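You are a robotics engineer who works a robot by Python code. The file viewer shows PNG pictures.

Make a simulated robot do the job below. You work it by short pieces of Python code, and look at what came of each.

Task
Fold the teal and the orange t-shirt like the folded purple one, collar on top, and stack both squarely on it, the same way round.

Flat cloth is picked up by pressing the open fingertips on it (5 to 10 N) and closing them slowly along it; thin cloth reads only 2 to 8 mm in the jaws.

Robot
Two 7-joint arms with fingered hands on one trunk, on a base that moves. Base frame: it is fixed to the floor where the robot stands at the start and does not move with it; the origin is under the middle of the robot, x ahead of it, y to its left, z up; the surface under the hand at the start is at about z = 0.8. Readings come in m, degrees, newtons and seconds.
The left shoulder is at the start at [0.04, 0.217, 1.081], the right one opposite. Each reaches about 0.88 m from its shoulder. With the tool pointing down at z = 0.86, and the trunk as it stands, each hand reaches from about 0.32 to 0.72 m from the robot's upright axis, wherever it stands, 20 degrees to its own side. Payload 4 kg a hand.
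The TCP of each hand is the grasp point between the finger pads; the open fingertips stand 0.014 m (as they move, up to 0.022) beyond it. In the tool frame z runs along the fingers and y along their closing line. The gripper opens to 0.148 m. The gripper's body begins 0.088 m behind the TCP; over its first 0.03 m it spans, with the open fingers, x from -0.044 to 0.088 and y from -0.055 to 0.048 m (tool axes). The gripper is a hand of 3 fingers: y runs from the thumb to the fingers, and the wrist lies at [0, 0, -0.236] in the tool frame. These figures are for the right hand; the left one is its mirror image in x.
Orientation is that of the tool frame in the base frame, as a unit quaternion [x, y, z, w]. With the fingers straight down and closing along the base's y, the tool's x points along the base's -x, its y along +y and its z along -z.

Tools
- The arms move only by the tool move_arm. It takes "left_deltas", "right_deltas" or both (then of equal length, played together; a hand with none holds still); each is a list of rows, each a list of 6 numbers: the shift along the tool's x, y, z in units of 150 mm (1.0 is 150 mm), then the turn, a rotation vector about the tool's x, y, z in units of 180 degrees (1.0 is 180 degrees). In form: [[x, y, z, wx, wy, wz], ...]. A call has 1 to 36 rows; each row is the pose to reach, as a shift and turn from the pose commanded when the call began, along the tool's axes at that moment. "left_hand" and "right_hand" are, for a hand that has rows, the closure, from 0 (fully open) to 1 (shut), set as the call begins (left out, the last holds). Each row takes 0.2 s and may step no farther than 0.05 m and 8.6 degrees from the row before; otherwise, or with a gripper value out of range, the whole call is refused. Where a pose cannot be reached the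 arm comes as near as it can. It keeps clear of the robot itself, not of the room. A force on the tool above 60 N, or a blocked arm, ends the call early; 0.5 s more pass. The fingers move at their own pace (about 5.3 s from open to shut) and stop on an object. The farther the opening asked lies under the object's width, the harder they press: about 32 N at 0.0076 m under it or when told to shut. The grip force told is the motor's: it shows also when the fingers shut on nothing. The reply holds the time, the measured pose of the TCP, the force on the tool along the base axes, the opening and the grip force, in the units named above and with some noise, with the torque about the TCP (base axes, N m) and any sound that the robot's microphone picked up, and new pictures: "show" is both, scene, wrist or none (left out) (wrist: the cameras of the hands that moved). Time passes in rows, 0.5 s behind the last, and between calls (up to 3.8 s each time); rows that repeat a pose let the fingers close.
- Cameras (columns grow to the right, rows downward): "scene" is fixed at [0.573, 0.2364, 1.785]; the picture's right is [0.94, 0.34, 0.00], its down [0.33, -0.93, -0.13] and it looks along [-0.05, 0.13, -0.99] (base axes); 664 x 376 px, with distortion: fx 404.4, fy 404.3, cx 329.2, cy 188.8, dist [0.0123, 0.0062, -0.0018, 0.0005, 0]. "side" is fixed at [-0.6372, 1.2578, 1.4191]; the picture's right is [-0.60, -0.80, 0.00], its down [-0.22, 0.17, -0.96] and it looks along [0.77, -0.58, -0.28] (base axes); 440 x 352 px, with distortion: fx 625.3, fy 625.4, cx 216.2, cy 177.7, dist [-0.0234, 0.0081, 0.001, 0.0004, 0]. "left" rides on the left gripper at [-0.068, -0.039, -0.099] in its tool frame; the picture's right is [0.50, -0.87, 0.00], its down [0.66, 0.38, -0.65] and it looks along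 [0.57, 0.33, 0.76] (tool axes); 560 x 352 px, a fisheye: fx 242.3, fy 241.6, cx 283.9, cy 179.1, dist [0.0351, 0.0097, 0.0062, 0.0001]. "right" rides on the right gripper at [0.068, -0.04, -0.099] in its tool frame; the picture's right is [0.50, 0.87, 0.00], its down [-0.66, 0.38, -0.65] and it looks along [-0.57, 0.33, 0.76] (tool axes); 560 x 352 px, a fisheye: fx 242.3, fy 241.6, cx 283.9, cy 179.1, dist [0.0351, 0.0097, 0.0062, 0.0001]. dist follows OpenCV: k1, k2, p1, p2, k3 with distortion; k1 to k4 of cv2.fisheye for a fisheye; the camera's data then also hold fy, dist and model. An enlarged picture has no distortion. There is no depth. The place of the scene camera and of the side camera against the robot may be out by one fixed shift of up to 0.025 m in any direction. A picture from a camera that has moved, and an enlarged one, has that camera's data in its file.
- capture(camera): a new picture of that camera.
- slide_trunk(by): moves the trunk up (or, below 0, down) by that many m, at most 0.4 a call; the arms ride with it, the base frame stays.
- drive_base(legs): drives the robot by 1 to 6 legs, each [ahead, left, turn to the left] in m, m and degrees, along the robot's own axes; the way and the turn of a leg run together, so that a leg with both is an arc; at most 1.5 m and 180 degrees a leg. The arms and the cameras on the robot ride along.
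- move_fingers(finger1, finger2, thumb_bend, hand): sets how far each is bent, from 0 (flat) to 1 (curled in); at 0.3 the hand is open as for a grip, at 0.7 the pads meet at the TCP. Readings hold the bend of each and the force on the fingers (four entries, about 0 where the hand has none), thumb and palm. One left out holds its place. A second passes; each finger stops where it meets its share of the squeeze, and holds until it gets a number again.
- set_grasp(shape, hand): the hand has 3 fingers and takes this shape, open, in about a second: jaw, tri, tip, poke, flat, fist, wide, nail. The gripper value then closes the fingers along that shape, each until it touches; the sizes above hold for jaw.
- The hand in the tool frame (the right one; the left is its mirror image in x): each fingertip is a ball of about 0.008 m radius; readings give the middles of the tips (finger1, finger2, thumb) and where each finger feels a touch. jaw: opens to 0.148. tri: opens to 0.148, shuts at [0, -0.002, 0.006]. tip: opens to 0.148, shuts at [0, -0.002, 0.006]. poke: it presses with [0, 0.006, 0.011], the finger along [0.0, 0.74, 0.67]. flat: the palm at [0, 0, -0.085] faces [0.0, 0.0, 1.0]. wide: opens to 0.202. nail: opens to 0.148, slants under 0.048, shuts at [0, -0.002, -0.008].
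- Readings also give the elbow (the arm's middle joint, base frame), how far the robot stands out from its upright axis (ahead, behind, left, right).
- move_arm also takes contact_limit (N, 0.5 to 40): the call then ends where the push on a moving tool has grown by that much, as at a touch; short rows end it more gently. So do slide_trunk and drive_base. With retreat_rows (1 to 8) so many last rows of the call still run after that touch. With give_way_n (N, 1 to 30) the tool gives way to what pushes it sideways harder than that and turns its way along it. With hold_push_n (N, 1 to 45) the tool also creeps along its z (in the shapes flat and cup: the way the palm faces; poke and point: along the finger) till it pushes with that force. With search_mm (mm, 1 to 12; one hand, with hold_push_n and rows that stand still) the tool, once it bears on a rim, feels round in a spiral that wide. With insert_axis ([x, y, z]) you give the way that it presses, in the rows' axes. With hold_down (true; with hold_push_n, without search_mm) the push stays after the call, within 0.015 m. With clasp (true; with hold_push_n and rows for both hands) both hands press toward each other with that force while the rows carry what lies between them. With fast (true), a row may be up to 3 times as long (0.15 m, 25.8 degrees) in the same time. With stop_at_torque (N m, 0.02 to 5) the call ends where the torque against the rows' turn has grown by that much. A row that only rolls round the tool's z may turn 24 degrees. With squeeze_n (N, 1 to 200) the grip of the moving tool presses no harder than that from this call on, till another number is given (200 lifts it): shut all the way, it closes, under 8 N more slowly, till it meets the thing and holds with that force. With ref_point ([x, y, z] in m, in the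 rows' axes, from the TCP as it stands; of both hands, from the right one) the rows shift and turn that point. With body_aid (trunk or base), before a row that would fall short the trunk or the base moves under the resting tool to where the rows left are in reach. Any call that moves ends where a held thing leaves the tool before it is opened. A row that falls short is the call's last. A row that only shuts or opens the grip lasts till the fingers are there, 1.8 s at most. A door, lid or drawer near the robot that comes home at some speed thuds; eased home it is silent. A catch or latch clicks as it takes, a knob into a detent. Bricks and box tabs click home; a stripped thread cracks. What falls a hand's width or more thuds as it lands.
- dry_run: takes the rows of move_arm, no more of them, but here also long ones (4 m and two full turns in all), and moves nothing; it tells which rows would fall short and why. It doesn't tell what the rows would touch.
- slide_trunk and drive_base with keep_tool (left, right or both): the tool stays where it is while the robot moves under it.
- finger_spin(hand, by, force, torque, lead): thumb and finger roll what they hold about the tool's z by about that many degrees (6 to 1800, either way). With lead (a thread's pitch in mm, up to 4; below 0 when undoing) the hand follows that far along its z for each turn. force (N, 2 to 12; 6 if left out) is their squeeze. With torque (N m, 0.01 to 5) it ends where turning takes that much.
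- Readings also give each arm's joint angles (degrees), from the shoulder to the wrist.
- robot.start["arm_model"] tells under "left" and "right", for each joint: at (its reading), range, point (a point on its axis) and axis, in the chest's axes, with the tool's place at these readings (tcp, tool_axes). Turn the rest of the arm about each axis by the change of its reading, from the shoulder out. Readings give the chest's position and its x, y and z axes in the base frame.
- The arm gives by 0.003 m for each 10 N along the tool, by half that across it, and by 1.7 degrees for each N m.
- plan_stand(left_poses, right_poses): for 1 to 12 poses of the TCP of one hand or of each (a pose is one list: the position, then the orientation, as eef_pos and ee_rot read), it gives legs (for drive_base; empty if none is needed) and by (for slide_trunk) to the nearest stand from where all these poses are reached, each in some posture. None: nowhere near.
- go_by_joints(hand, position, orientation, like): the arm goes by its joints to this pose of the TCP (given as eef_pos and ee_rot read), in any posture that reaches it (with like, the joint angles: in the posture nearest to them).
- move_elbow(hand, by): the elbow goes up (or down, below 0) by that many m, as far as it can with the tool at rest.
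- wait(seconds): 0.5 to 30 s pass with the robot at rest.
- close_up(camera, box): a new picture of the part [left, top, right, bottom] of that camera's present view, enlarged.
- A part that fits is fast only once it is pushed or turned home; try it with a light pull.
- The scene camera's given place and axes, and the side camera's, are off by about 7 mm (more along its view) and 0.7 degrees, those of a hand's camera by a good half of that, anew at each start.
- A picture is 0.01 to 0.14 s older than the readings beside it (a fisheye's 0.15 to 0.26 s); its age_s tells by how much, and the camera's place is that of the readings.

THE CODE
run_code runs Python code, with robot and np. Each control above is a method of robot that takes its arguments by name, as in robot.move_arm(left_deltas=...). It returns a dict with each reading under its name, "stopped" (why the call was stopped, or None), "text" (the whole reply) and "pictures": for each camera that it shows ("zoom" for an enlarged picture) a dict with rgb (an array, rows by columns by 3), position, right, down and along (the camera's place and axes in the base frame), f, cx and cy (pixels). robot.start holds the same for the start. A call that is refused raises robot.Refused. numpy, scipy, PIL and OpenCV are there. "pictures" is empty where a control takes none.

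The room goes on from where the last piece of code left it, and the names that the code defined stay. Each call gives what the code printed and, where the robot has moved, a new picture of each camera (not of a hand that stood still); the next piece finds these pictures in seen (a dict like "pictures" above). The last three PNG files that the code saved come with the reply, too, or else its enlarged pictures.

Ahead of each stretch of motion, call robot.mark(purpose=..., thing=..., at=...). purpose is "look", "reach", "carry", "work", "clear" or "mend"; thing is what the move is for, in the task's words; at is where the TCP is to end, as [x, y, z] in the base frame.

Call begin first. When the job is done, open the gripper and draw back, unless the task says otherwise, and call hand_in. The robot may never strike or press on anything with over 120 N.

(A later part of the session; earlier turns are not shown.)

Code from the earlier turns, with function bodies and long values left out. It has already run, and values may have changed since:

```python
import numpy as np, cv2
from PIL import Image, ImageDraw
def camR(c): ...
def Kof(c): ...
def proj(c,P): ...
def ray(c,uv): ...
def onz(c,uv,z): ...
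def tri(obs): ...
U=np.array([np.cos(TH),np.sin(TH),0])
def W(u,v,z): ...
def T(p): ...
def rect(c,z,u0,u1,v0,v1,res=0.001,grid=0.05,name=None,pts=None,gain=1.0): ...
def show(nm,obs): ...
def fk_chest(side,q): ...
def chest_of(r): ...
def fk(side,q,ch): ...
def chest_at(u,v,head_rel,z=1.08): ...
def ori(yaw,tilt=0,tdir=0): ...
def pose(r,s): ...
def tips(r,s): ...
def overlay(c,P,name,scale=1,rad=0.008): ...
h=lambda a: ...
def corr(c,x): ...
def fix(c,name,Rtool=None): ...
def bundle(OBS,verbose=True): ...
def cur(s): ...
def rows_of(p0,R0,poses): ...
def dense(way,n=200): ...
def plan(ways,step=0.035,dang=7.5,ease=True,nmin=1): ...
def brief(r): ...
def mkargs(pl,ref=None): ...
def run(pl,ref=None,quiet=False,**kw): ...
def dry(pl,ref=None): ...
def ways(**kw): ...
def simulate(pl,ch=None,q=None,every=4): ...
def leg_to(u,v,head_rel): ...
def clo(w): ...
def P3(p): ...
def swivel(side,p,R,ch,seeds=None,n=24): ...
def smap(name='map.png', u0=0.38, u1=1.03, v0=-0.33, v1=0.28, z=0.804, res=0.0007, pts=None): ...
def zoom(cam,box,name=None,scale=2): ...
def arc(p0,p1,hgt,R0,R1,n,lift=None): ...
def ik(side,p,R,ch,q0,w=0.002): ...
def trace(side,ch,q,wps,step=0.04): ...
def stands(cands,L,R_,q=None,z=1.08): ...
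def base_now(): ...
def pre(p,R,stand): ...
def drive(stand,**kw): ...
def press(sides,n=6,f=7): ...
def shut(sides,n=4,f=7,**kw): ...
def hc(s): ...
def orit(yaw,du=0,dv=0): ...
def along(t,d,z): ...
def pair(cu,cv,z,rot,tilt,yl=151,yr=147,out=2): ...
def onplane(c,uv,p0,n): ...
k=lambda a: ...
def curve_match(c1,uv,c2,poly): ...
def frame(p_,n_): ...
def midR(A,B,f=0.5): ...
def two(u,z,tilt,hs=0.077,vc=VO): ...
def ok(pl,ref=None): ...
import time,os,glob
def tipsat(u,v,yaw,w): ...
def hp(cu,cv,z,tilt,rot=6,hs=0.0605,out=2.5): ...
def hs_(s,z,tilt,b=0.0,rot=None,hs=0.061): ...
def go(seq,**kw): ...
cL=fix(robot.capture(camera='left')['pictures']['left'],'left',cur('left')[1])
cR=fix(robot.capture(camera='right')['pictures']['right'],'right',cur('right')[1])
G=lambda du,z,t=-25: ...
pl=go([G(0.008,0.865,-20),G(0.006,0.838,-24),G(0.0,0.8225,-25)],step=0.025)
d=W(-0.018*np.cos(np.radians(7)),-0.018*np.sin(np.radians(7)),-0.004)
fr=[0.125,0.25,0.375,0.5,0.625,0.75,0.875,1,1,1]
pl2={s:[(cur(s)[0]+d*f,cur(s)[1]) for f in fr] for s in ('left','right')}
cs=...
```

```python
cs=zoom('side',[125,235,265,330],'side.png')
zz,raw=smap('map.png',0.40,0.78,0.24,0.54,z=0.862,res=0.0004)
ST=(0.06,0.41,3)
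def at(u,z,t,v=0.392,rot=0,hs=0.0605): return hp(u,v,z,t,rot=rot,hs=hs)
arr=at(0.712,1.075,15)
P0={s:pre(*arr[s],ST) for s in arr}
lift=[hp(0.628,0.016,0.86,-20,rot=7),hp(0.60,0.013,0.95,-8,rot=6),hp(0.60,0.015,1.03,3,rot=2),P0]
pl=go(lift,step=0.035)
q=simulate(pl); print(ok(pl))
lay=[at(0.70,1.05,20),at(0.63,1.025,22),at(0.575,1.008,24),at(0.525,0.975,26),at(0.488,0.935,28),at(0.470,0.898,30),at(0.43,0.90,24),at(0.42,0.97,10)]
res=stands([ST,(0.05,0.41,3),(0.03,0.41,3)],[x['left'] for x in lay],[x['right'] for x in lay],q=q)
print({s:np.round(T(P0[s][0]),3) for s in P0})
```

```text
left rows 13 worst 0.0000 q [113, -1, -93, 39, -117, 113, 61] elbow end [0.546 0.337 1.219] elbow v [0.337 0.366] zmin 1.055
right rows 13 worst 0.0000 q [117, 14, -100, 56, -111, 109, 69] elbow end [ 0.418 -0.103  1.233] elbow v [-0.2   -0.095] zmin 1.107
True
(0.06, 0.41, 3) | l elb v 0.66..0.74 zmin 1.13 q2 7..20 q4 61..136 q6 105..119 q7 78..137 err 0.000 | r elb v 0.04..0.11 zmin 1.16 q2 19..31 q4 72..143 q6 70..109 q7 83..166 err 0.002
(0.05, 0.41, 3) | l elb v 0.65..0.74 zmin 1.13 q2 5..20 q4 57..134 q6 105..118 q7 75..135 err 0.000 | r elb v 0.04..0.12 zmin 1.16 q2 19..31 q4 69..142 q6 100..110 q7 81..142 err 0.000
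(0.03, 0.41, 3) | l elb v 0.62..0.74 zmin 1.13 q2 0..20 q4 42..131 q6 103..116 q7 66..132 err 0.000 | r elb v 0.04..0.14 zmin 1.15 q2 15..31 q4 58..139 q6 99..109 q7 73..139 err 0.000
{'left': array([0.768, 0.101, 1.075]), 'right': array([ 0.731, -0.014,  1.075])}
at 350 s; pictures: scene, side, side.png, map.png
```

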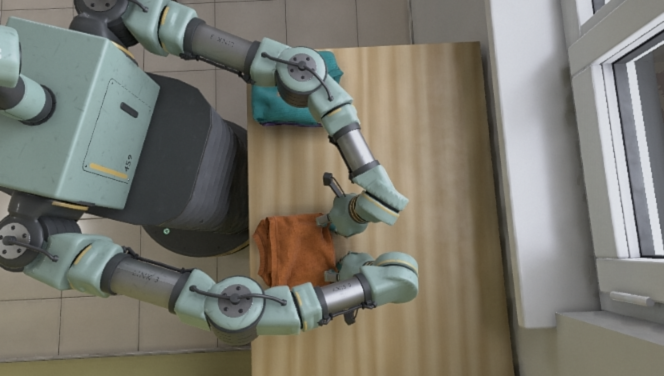

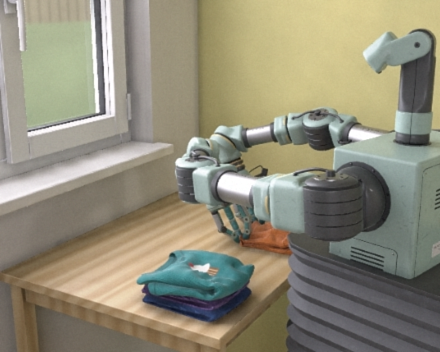

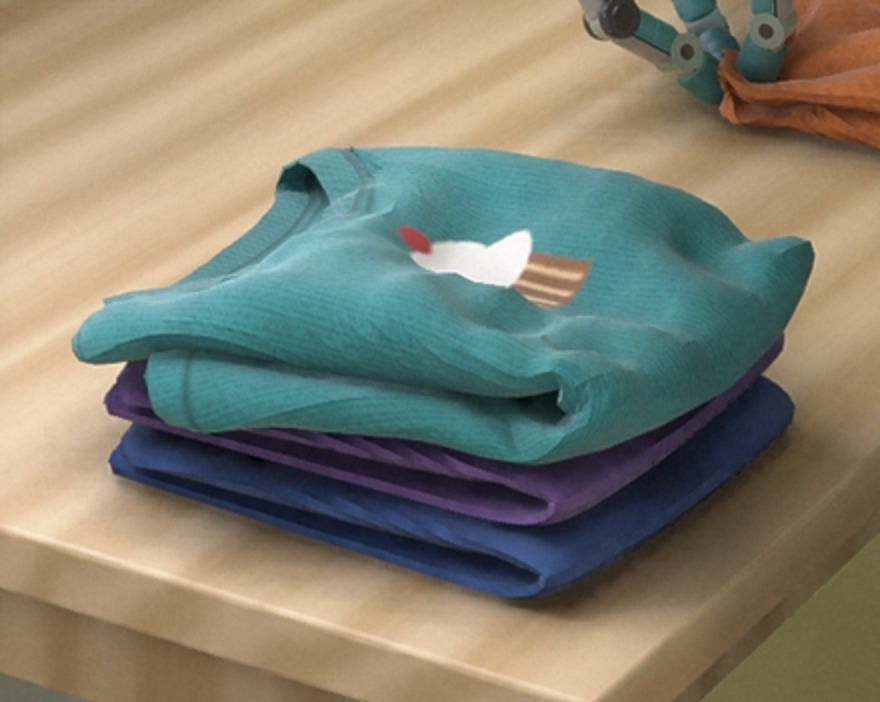

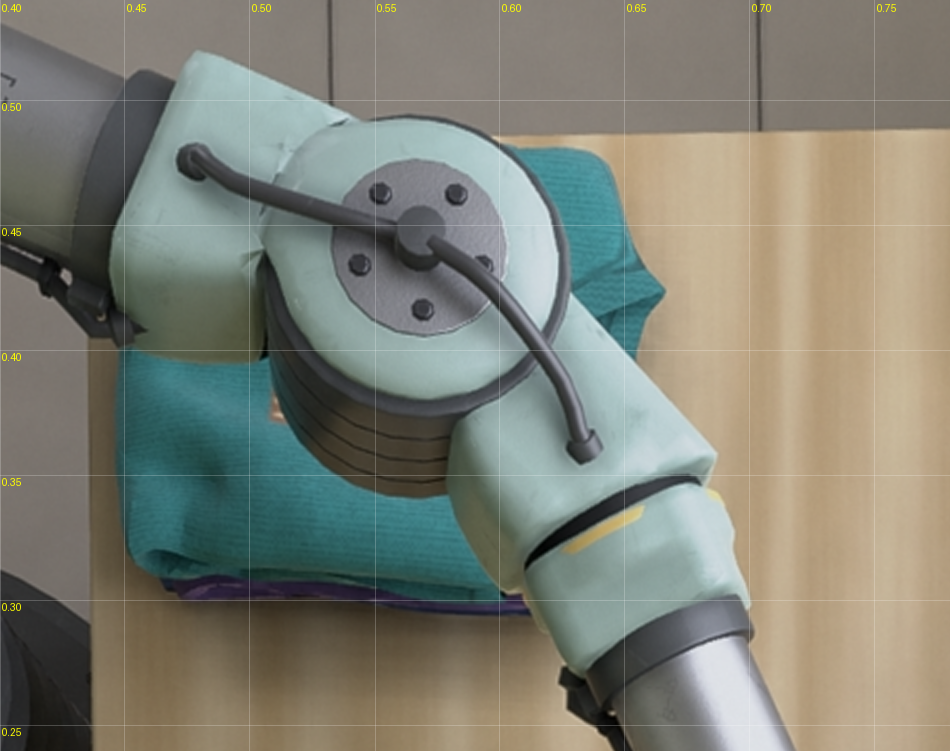

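```python
ST=(0.05,0.41,3)
arr=at(0.695,1.09,17)
P0={s:pre(*arr[s],ST) for s in arr}
lift=[hp(0.628,0.016,0.86,-20,rot=7),hp(0.605,0.014,0.95,-8,rot=6),hp(0.62,0.018,1.04,5,rot=-1),P0]
pl=go(lift,step=0.03)
q=simulate(pl)
if ok(pl):
    robot.mark(purpose='carry',thing='folded orange t-shirt',at=P3(at(0.47,0.898,30)['left'][0]))
    r=run(pl)
    cs=zoom('side',[130,90,290,250],'side.png')
    zz,raw=smap('map.png',0.40,0.78,0.24,0.54,z=0.862,res=0.0004)
```

```text
left rows 14 worst 0.0000 q [115, 1, -92, 45, -117, 112, 65] elbow end [0.546 0.352 1.229] elbow v [0.341 0.366] zmin 1.054
right rows 14 worst 0.0000 q [118, 16, -99, 60, -111, 108, 72] elbow end [ 0.409 -0.11   1.242] elbow v [-0.19  -0.093] zmin 1.105
l uvz [0.7605 0.1039 1.0902] yaw -137.0 z [ 0.27 -0.13 -0.95] F [-0.4 -0.5  1.2] w 0.0 g 32.6 elb [0.547 0.36  1.233] q [115, 2, -91, 48, -118, 112, 67]
r uvz [ 0.7237 -0.0118  1.0894] yaw 101.3 z [ 0.29 -0.04 -0.96] F [-0.3  2.  -0.5] w 0.0 g 31.9 elb [ 0.404 -0.113  1.249] q [119, 17, -100, 62, -110, 108, 73]
t 353.9 base [0.135 0.261] head -14.9 chest z 1.0802
   left joints allow a turn about the tool's z of [240.0, -110.0]
   right joints allow a turn about the tool's z of [120.0, -240.0]
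at 355 s; pictures: scene, right, left, side, side.png, map.png
```

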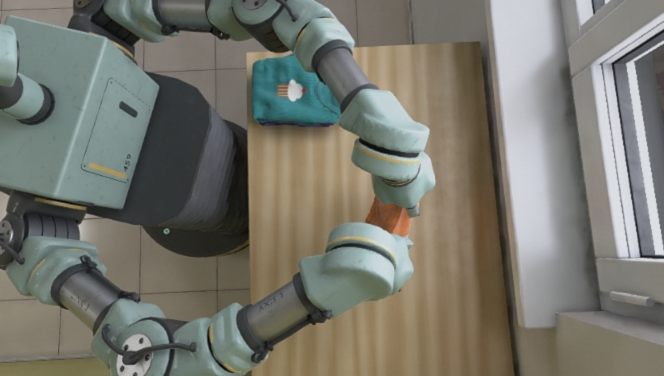

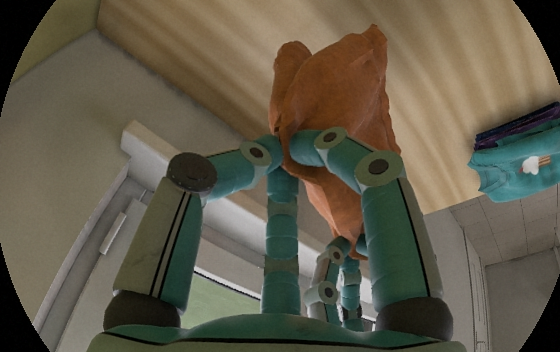

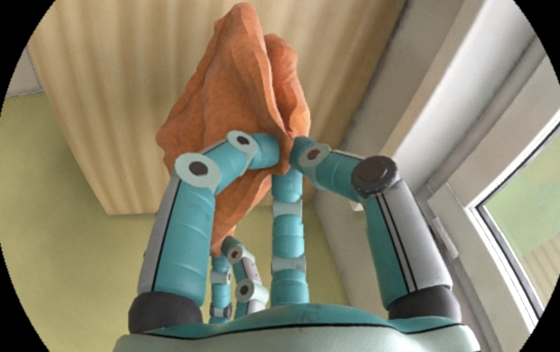

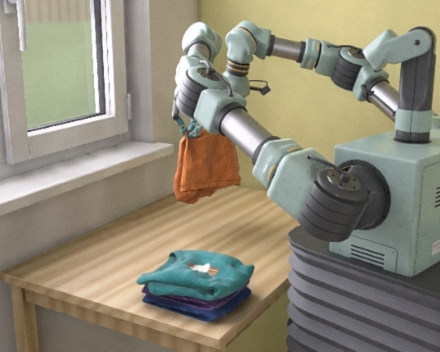

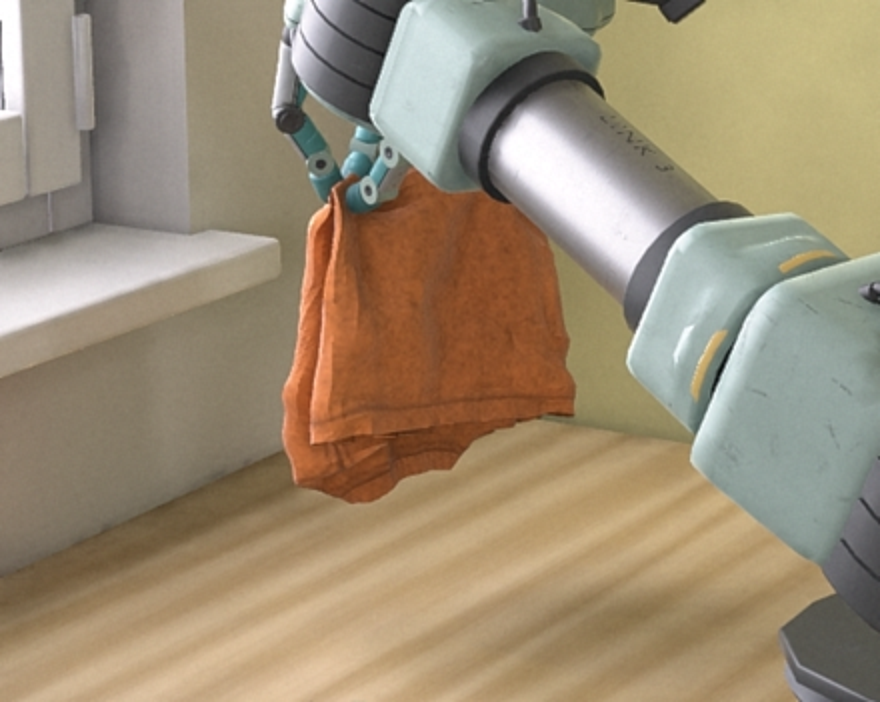

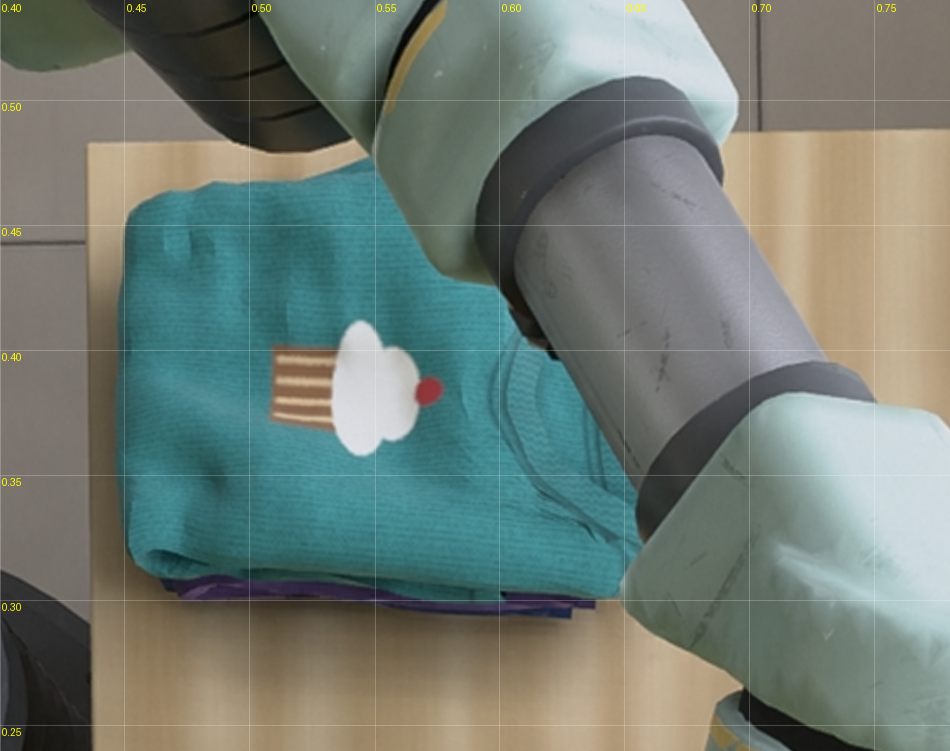

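```python
r=drive(ST)
cs=zoom('side',[100,120,290,310],'side.png')
for s in ('left','right'):
    c=robot.capture(camera=s)['pictures'][s]; seen[s]=c
    Image.fromarray(c['rgb']).resize((1120,704),Image.BICUBIC).save(s+'.png')
```

```text
l uvz [0.6923 0.4553 1.0911] yaw -119.2 z [ 0.3  -0.05 -0.95] F [0.2 0.  1.1] w 0.0 g 32.1 elb [0.411 0.633 1.234] q [115, 2, -91, 48, -118, 112, 67]
r uvz [0.6925 0.3346 1.0903] yaw 119.2 z [ 0.29  0.04 -0.95] F [-1.   0.6  0.2] w 0.0 g 31.4 elb [0.42  0.138 1.249] q [119, 17, -100, 63, -111, 108, 74]
t 358.3 base [0.048 0.417] head 3.1 chest z 1.0803
at 360 s; pictures: scene, right, left, side, side.png, left.png, right.png
```

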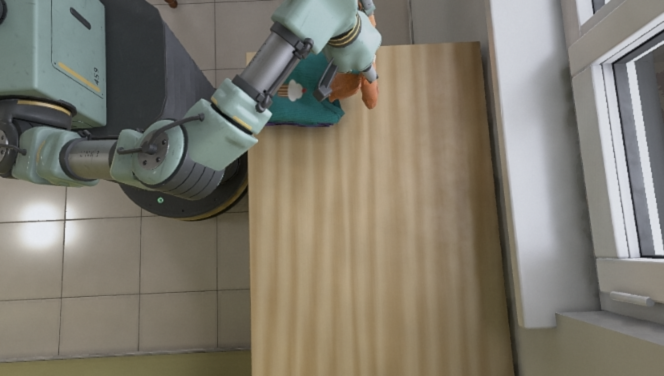

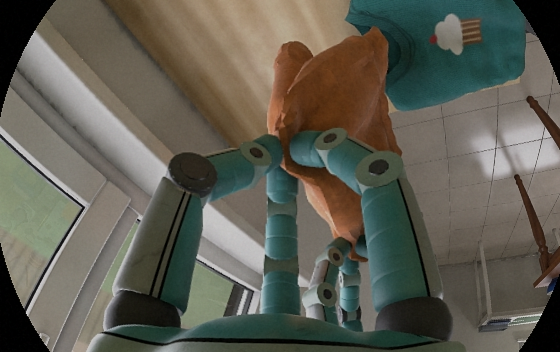

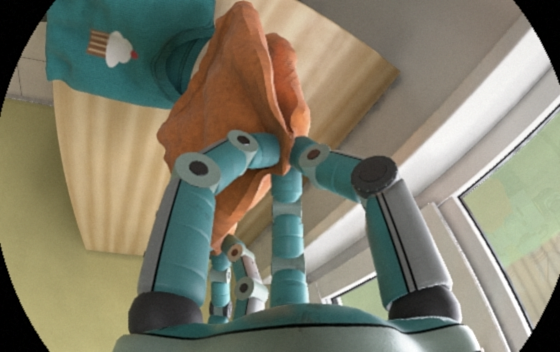

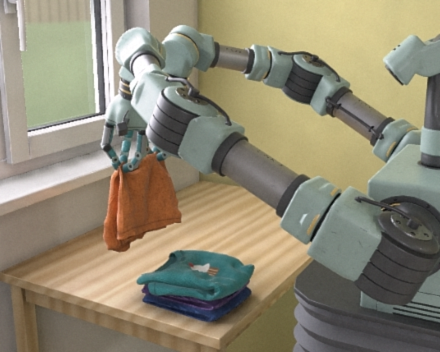

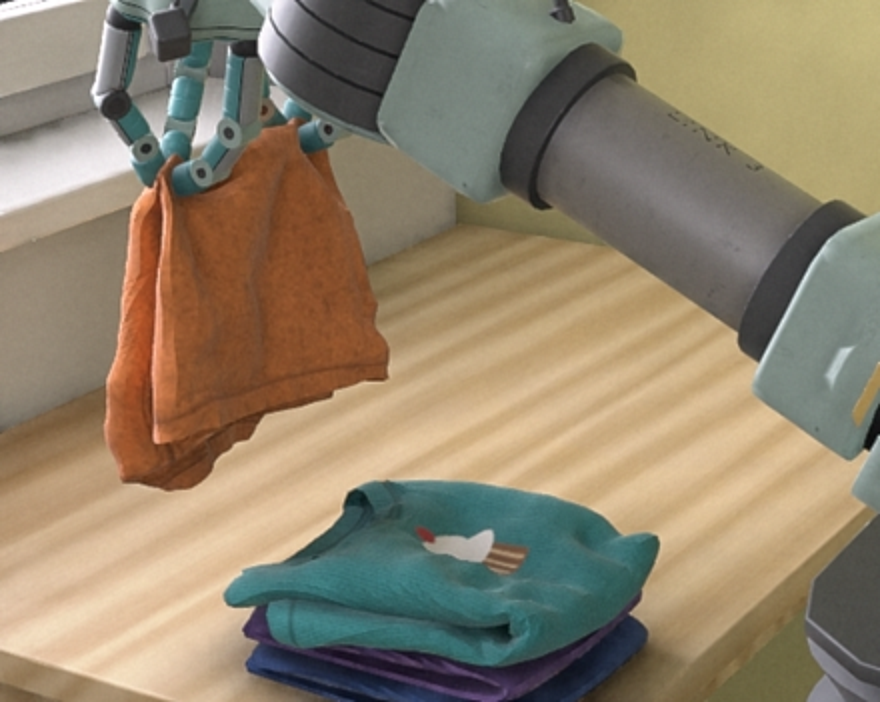

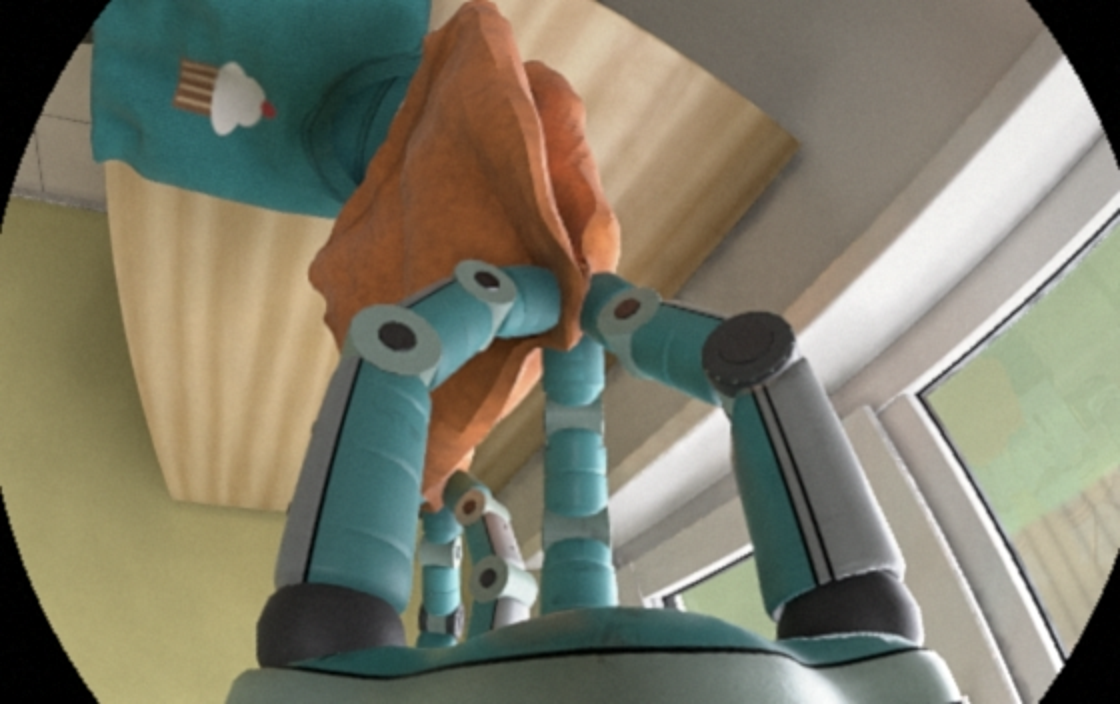

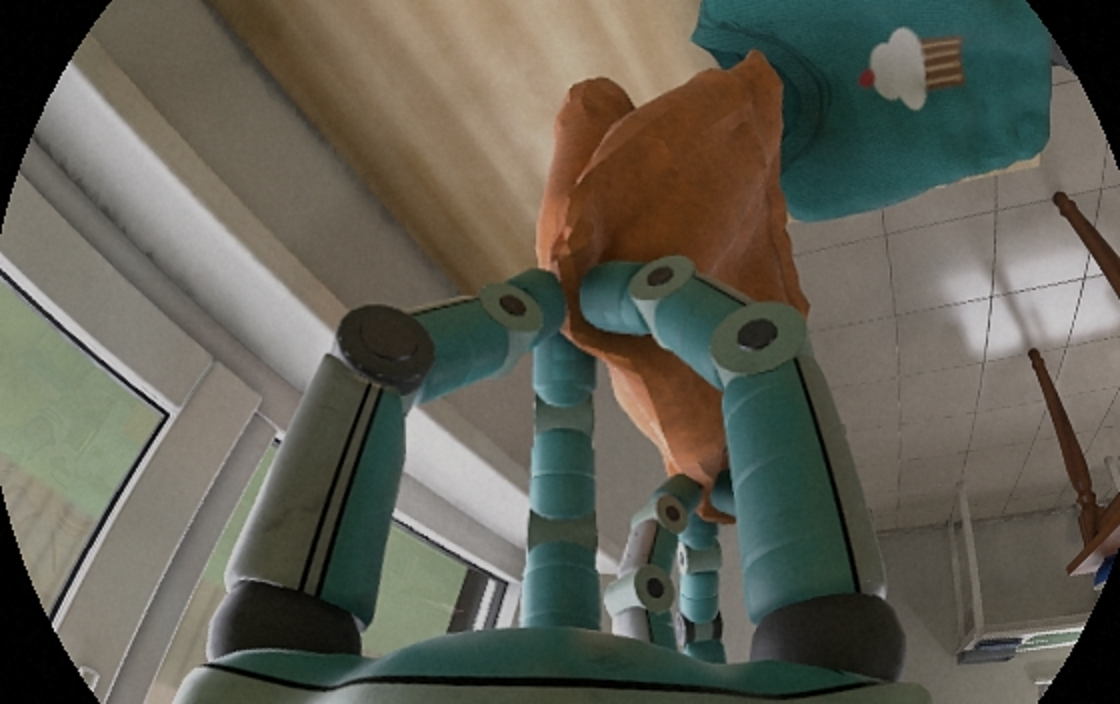

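```python
cL=hc('left'); cR=hc('right')
show('hem corner L',[(cs,h((157,442))),(cL,h((480,2)))])
show('hem corner R',[(cs,h((388,378))),(cR,h((755,50))),(cL,h((309,272)))])
show('shoulder L',[(cs,h((122,482))),(cL,h((535,62)))])
for nm,px in [('collar tip L',(185,489)),('collar tip R',(250,436))]:
    for uu in (0.70,0.715): print(nm,uu,np.round(T(onplane(cs,h(px),W(uu,0,0),U)),3))
show('teal cherry',[(cs,h((425,535))),(cR,h((867,78))),(cL,h((268,109)))])
show('teal cup',[(cs,h((529,546))),(cR,h((962,37))),(cL,h((174,105)))])
show('teal collar tip R',[(cs,h((346,497))),(cR,h((692,38)))])
show('teal shoulder L',[(cs,h((226,600))),(cR,h((795,218)))])
show('teal corner near R',[(cs,h((658,536))),(cL,h((96,162)))])
```

```text
hem corner L [0.662 0.503 0.945] [0.425 0.714 0.945] [0.0057 0.0057]
hem corner R [0.63  0.326 0.936] [0.462 0.538 0.936] [0.0064 0.0009 0.0066]
shoulder L [0.71  0.48  0.902] [0.478 0.711 0.902] [0.0049 0.0049]
collar tip L 0.7 [0.7   0.444 0.887]
collar tip L 0.715 [0.715 0.426 0.878]
collar tip R 0.7 [0.7   0.382 0.9  ]
collar tip R 0.715 [0.715 0.363 0.89 ]
teal cherry [0.572 0.382 0.864] [0.387 0.569 0.864] [0.0013 0.0009 0.0007]
teal cup [0.509 0.37  0.867] [0.333 0.534 0.867] [0.0004 0.0006 0.0005]
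teal collar tip R [0.666 0.328 0.847] [0.495 0.554 0.847] [0.0015 0.0015]
teal shoulder L [0.643 0.481 0.845] [0.416 0.687 0.845] [0. 0.]
teal corner near R [0.454 0.317 0.866] [0.302 0.464 0.866] [0.0008 0.0008]
at 360 s; pictures: none, as the robot has not moved
```

```python
pl=go([at(0.700,1.04,21,v=0.389),at(0.688,1.009,23,v=0.387),at(0.655,1.004,24,v=0.387),at(0.622,1.004,25,v=0.387)],step=0.02)
simulate(pl)
if ok(pl):
    r=run(pl)
    cs=zoom('side',[110,170,280,326],'side.png')
    for s in ('left','right'):
        c=robot.capture(camera=s)['pictures'][s]; seen[s]=c
        Image.fromarray(c['rgb']).resize((1120,704),Image.BICUBIC).save(s+'.png')
```

```text
left rows 9 worst 0.0000 q [106, 15, -88, 92, -130, 104, 101] elbow end [0.421 0.716 1.183] elbow v [0.635 0.716] zmin 1.179
right rows 9 worst 0.0000 q [112, 30, -97, 102, -123, 98, 106] elbow end [0.417 0.058 1.204] elbow v [0.058 0.137] zmin 1.198
l uvz [0.6224 0.4458 1.0028] yaw -118.0 z [ 0.42 -0.04 -0.91] F [-0.  -0.1  1.1] w 0.0 g 32.2 elb [0.418 0.715 1.188] q [107, 15, -89, 92, -129, 104, 102]
r uvz [0.6223 0.3245 1.0035] yaw 118.1 z [ 0.42  0.04 -0.91] F [-2.5  1.2  0.1] w 0.0 g 31.5 elb [0.414 0.055 1.206] q [113, 30, -97, 102, -123, 98, 106]
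t 364.2 base [0.048 0.417] head 3.1 chest z 1.0802
   left joints allow a turn about the tool's z of [280.0, -90.0]
   right joints allow a turn about the tool's z of [90.0, -280.0]
at 365 s; pictures: scene, right, left, side, side.png, left.png, right.png
```

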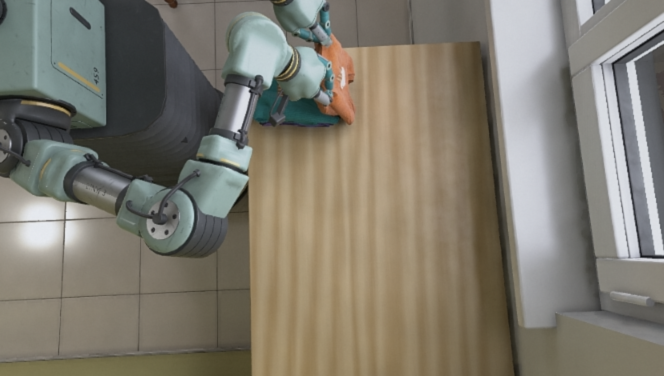

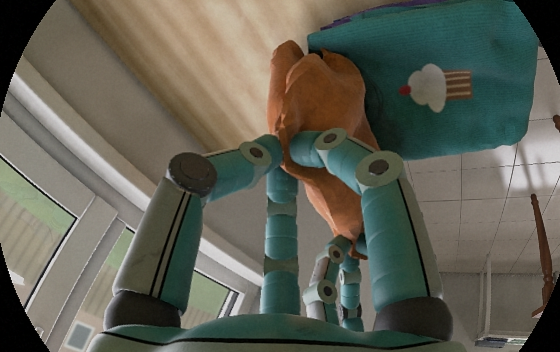

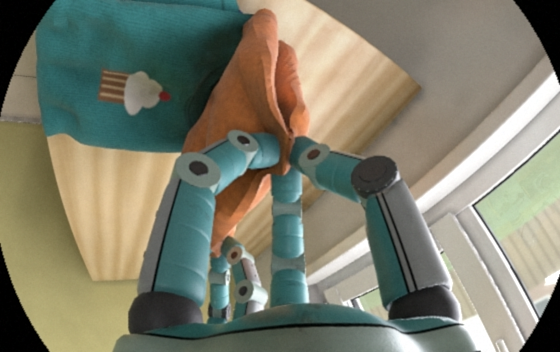

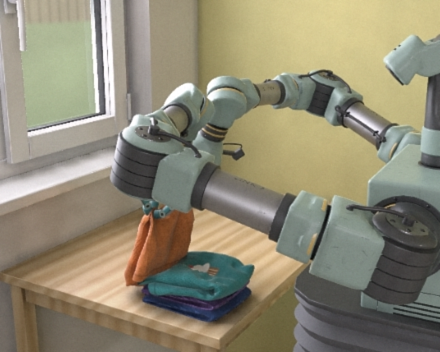

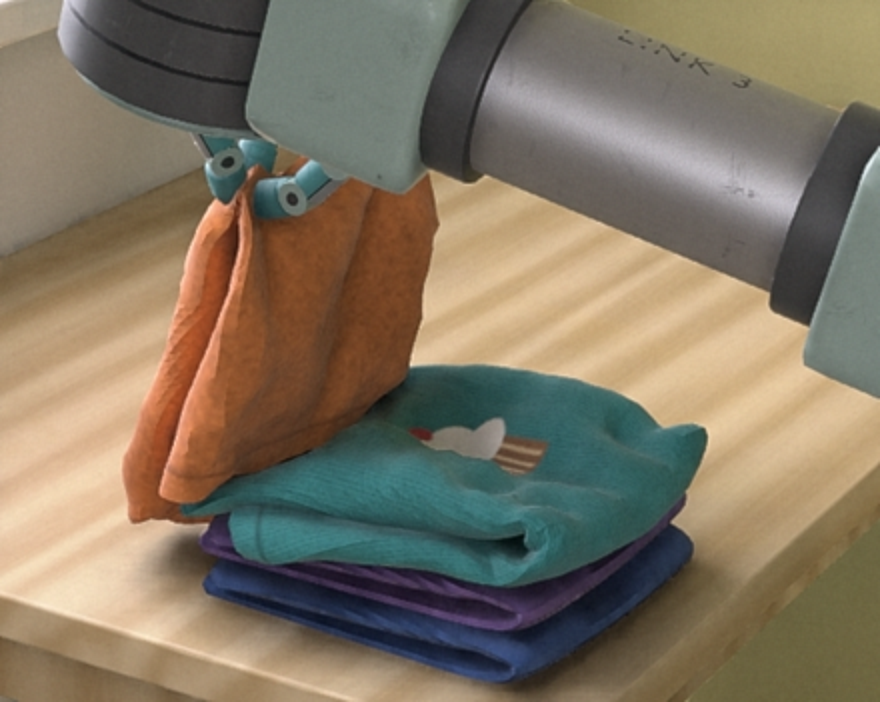

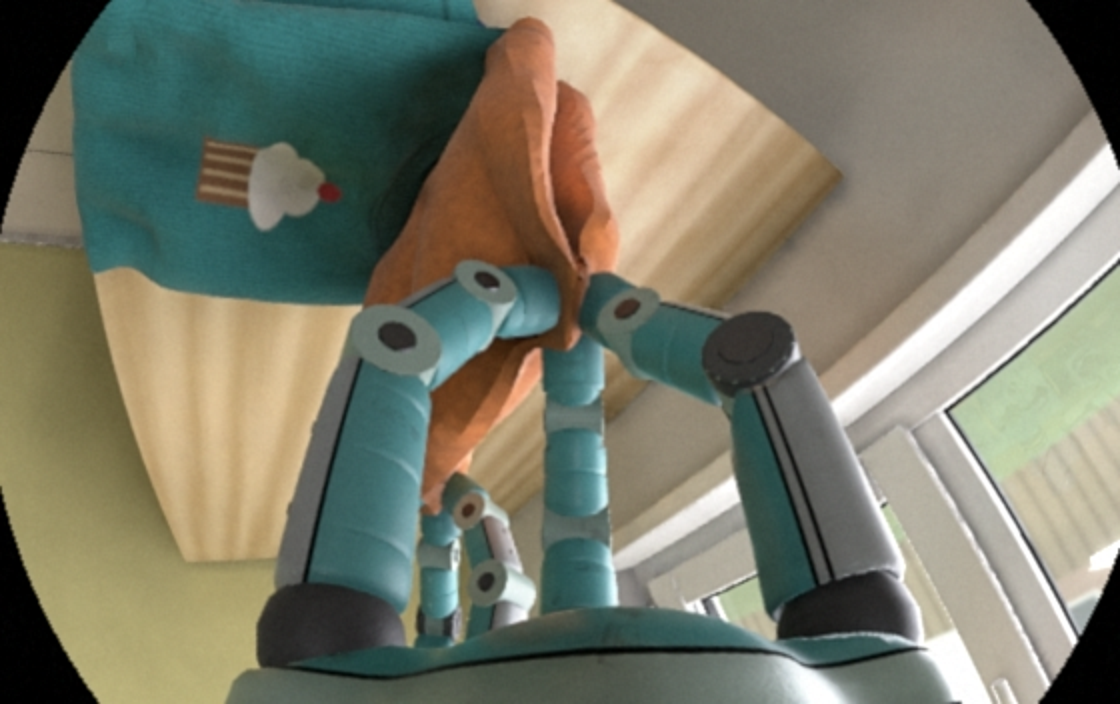

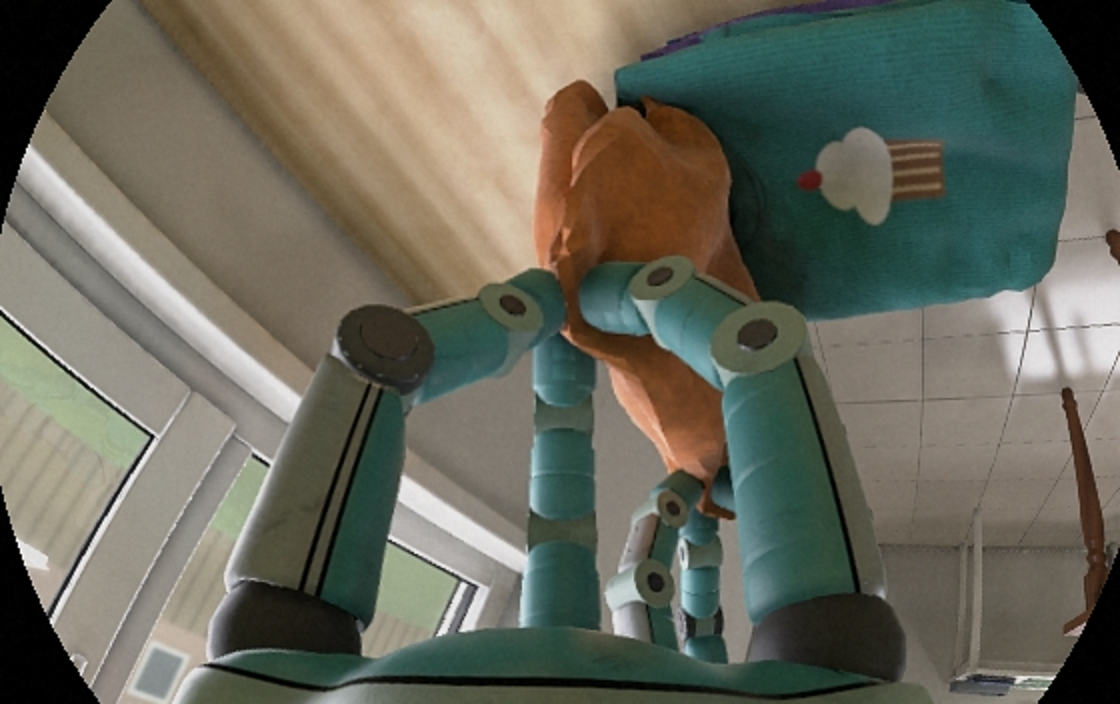

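```python
pl=go([at(0.572,0.996,26,v=0.386),at(0.523,0.969,28,v=0.386),at(0.488,0.932,29,v=0.387),at(0.473,0.897,30,v=0.388)],step=0.022)
simulate(pl)
if ok(pl):
    r=run(pl)
    cs=zoom('side',[110,190,280,326],'side.png')
    zz,raw=smap('map.png',0.40,0.78,0.24,0.54,z=0.885,res=0.0004)
```

```text
left rows 10 worst 0.0000 q [100, 17, -95, 132, -150, 111, 137] elbow end [0.429 0.725 1.138] elbow v [0.718 0.736] zmin 1.138
right rows 10 worst 0.0000 q [105, 30, -102, 142, -147, 106, 143] elbow end [0.431 0.056 1.161] elbow v [0.037 0.056] zmin 1.161
l uvz [0.4731 0.4485 0.897 ] yaw -117.0 z [ 0.5  -0.05 -0.86] F [0.4 0.3 2. ] w 0.0 g 31.9 elb [0.427 0.725 1.14 ] q [100, 17, -95, 133, -150, 112, 138]
r uvz [0.4734 0.3295 0.8966] yaw 116.7 z [ 0.5   0.04 -0.87] F [-1.6  0.5  0.5] w 0.0 g 32.3 elb [0.429 0.058 1.165] q [106, 30, -102, 142, -147, 106, 144]
t 367.5 base [0.048 0.417] head 3.1 chest z 1.0802
   left joints allow a turn about the tool's z of [360.0, -50.0]
   right joints allow a turn about the tool's z of [50.0, -360.0]
at 368 s; pictures: scene, right, left, side, side.png, map.png
```

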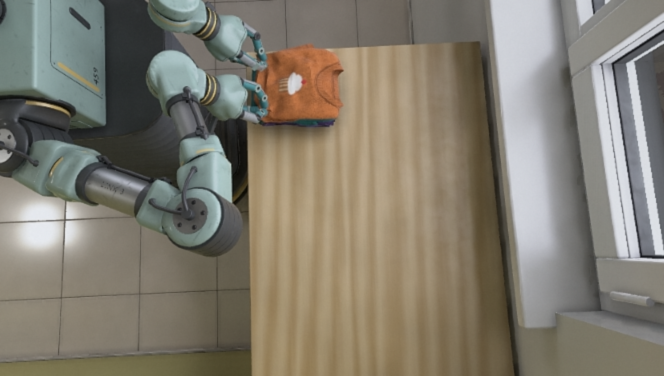

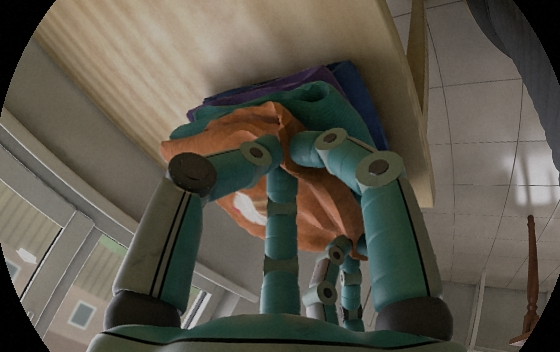

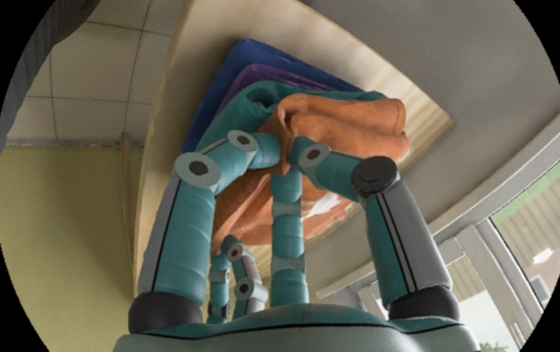

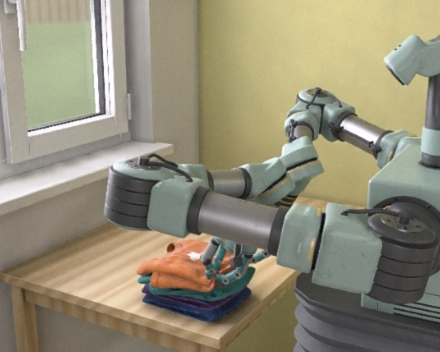

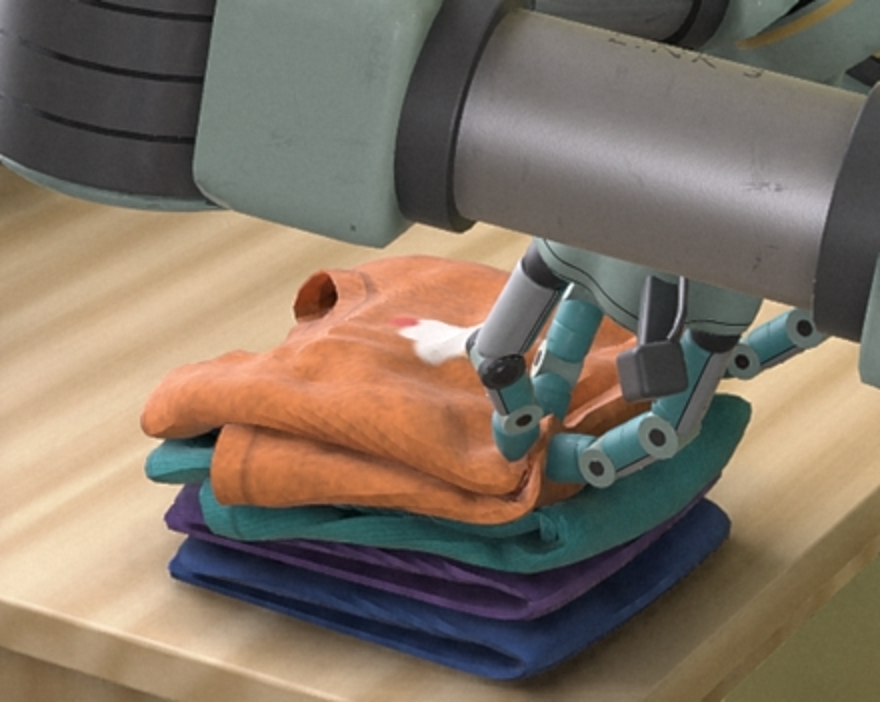

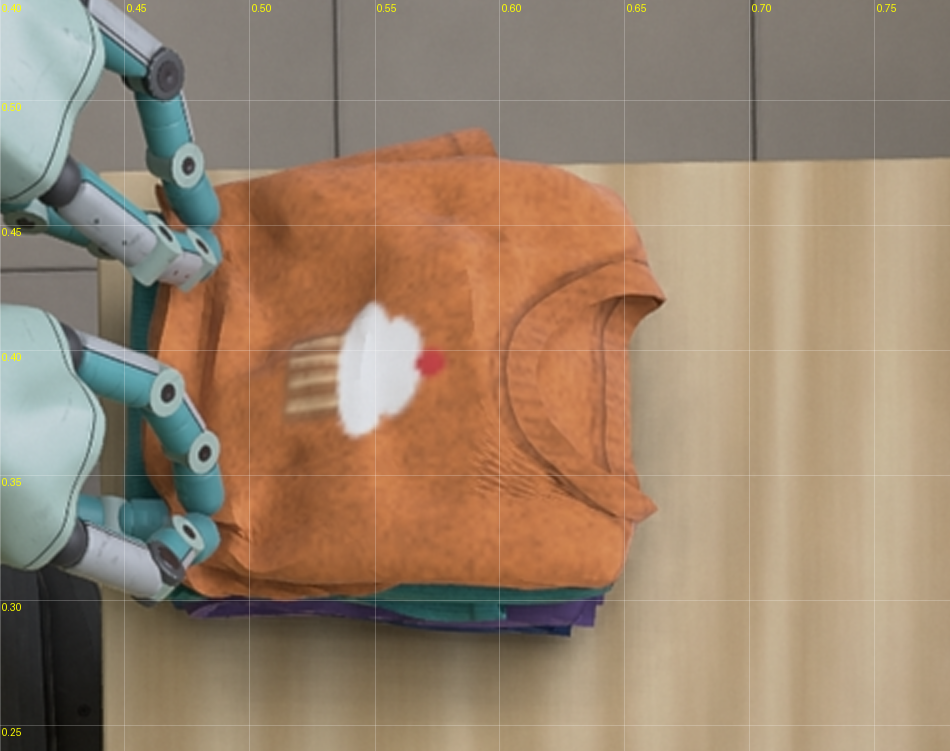

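```python
pl=go([at(0.461,0.899,28,v=0.388),at(0.433,0.901,20,v=0.388),at(0.418,0.93,13,v=0.388,hs=0.068),at(0.41,0.99,6,v=0.388,hs=0.13)],step=0.02)
for s in pl: pl[s]=[cur(s)]*3+pl[s]
simulate(pl)
if ok(pl):
    robot.mark(purpose='clear',thing='folded orange t-shirt',at=P3(pl['left'][-1][0]))
    r=run(pl,left_hand=clo(0.04),right_hand=clo(0.04))
    cs=zoom('side',[125,220,265,330],'side.png')
    zz,raw=smap('map.png',0.40,0.78,0.24,0.54,z=0.885,res=0.0004)
```

```text
left rows 13 worst 0.0000 q [105, 30, -77, 126, -113, 118, 116] elbow end [0.388 0.803 1.175] elbow v [0.725 0.803] zmin 1.133
right rows 13 worst 0.0000 q [114, 46, -87, 133, -106, 111, 115] elbow end [ 0.366 -0.029  1.195] elbow v [-0.029  0.058] zmin 1.161
l uvz [0.4098 0.5175 0.9901] yaw -119.8 z [ 0.1  -0.04 -0.99] F [ 0.6 -0.   0.2] w 0.0407 g 0.1 elb [0.387 0.801 1.178] q [106, 29, -77, 127, -113, 119, 117]
r uvz [0.4098 0.257  0.9892] yaw 120.0 z [ 0.11  0.05 -0.99] F [-0.7  1.   0.7] w 0.0406 g 0.0 elb [ 0.361 -0.031  1.198] q [115, 46, -87, 134, -105, 110, 116]
t 375.2 base [0.048 0.417] head 3.1 chest z 1.0799
   left joints allow a turn about the tool's z of [290.0, -80.0]
   right joints allow a turn about the tool's z of [60.0, -290.0]
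at 375 s; pictures: scene, right, left, side, side.png, map.png
```

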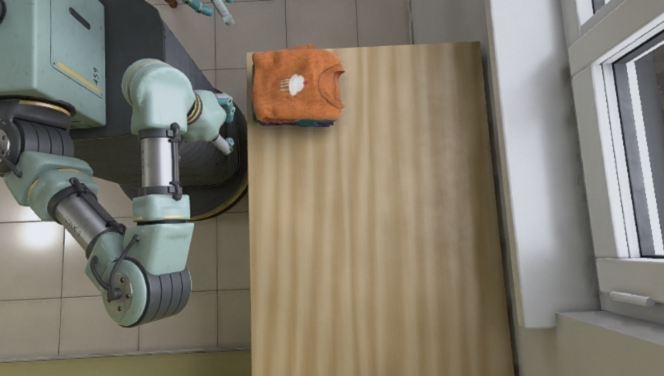

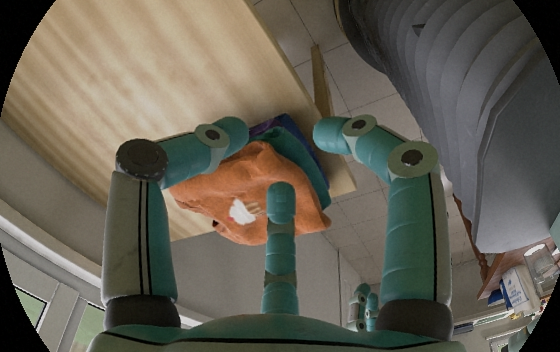

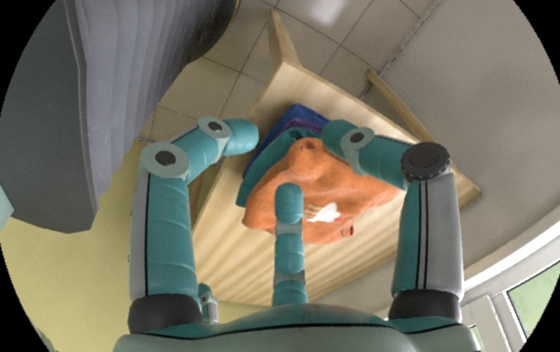

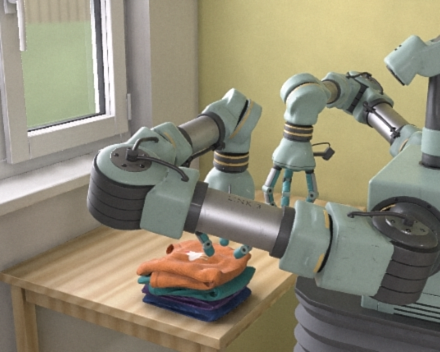

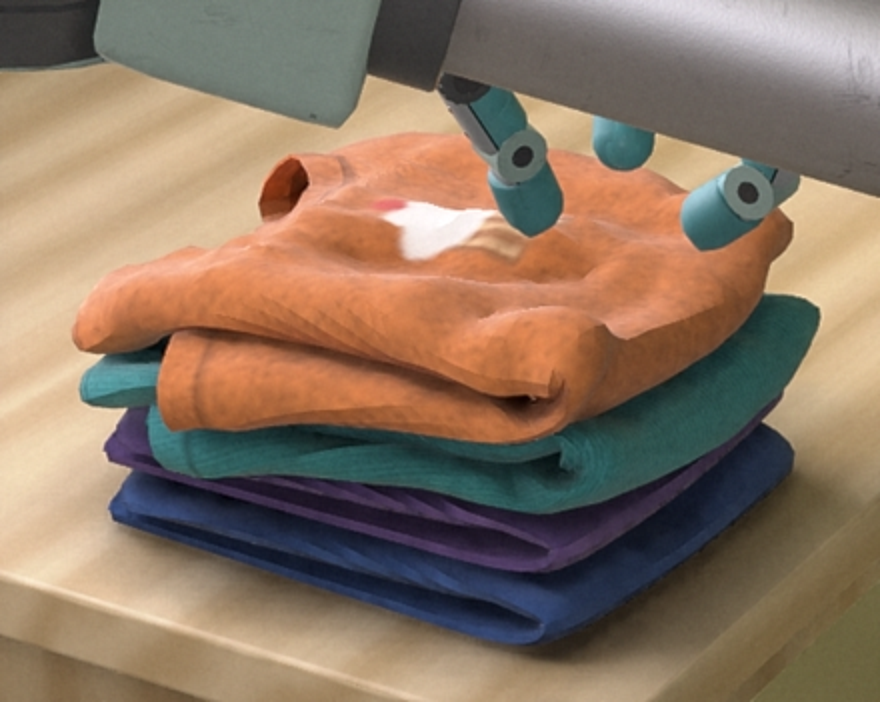

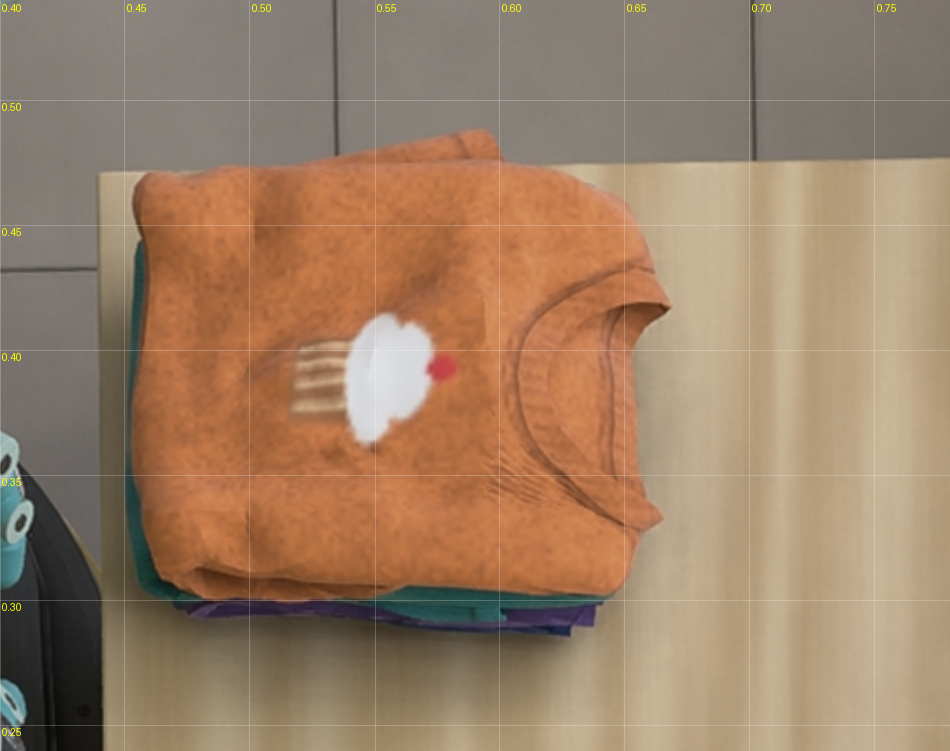

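```python
cz=zoom('scene',[235,35,360,135],'sc.png')
cL=fix(robot.capture(camera='left')['pictures']['left'],'left',cur('left')[1]); cR=fix(robot.capture(camera='right')['pictures']['right'],'right',cur('right')[1])
zr=zoom('right',[165,100,345,260],'right.png',scale=2)
zl=zoom('left',[230,90,410,260],'left.png',scale=2)
print(cz['rgb'].shape)
```

```text
(377, 664, 3)
at 375 s; pictures: sc.png, right.png, left.png
```

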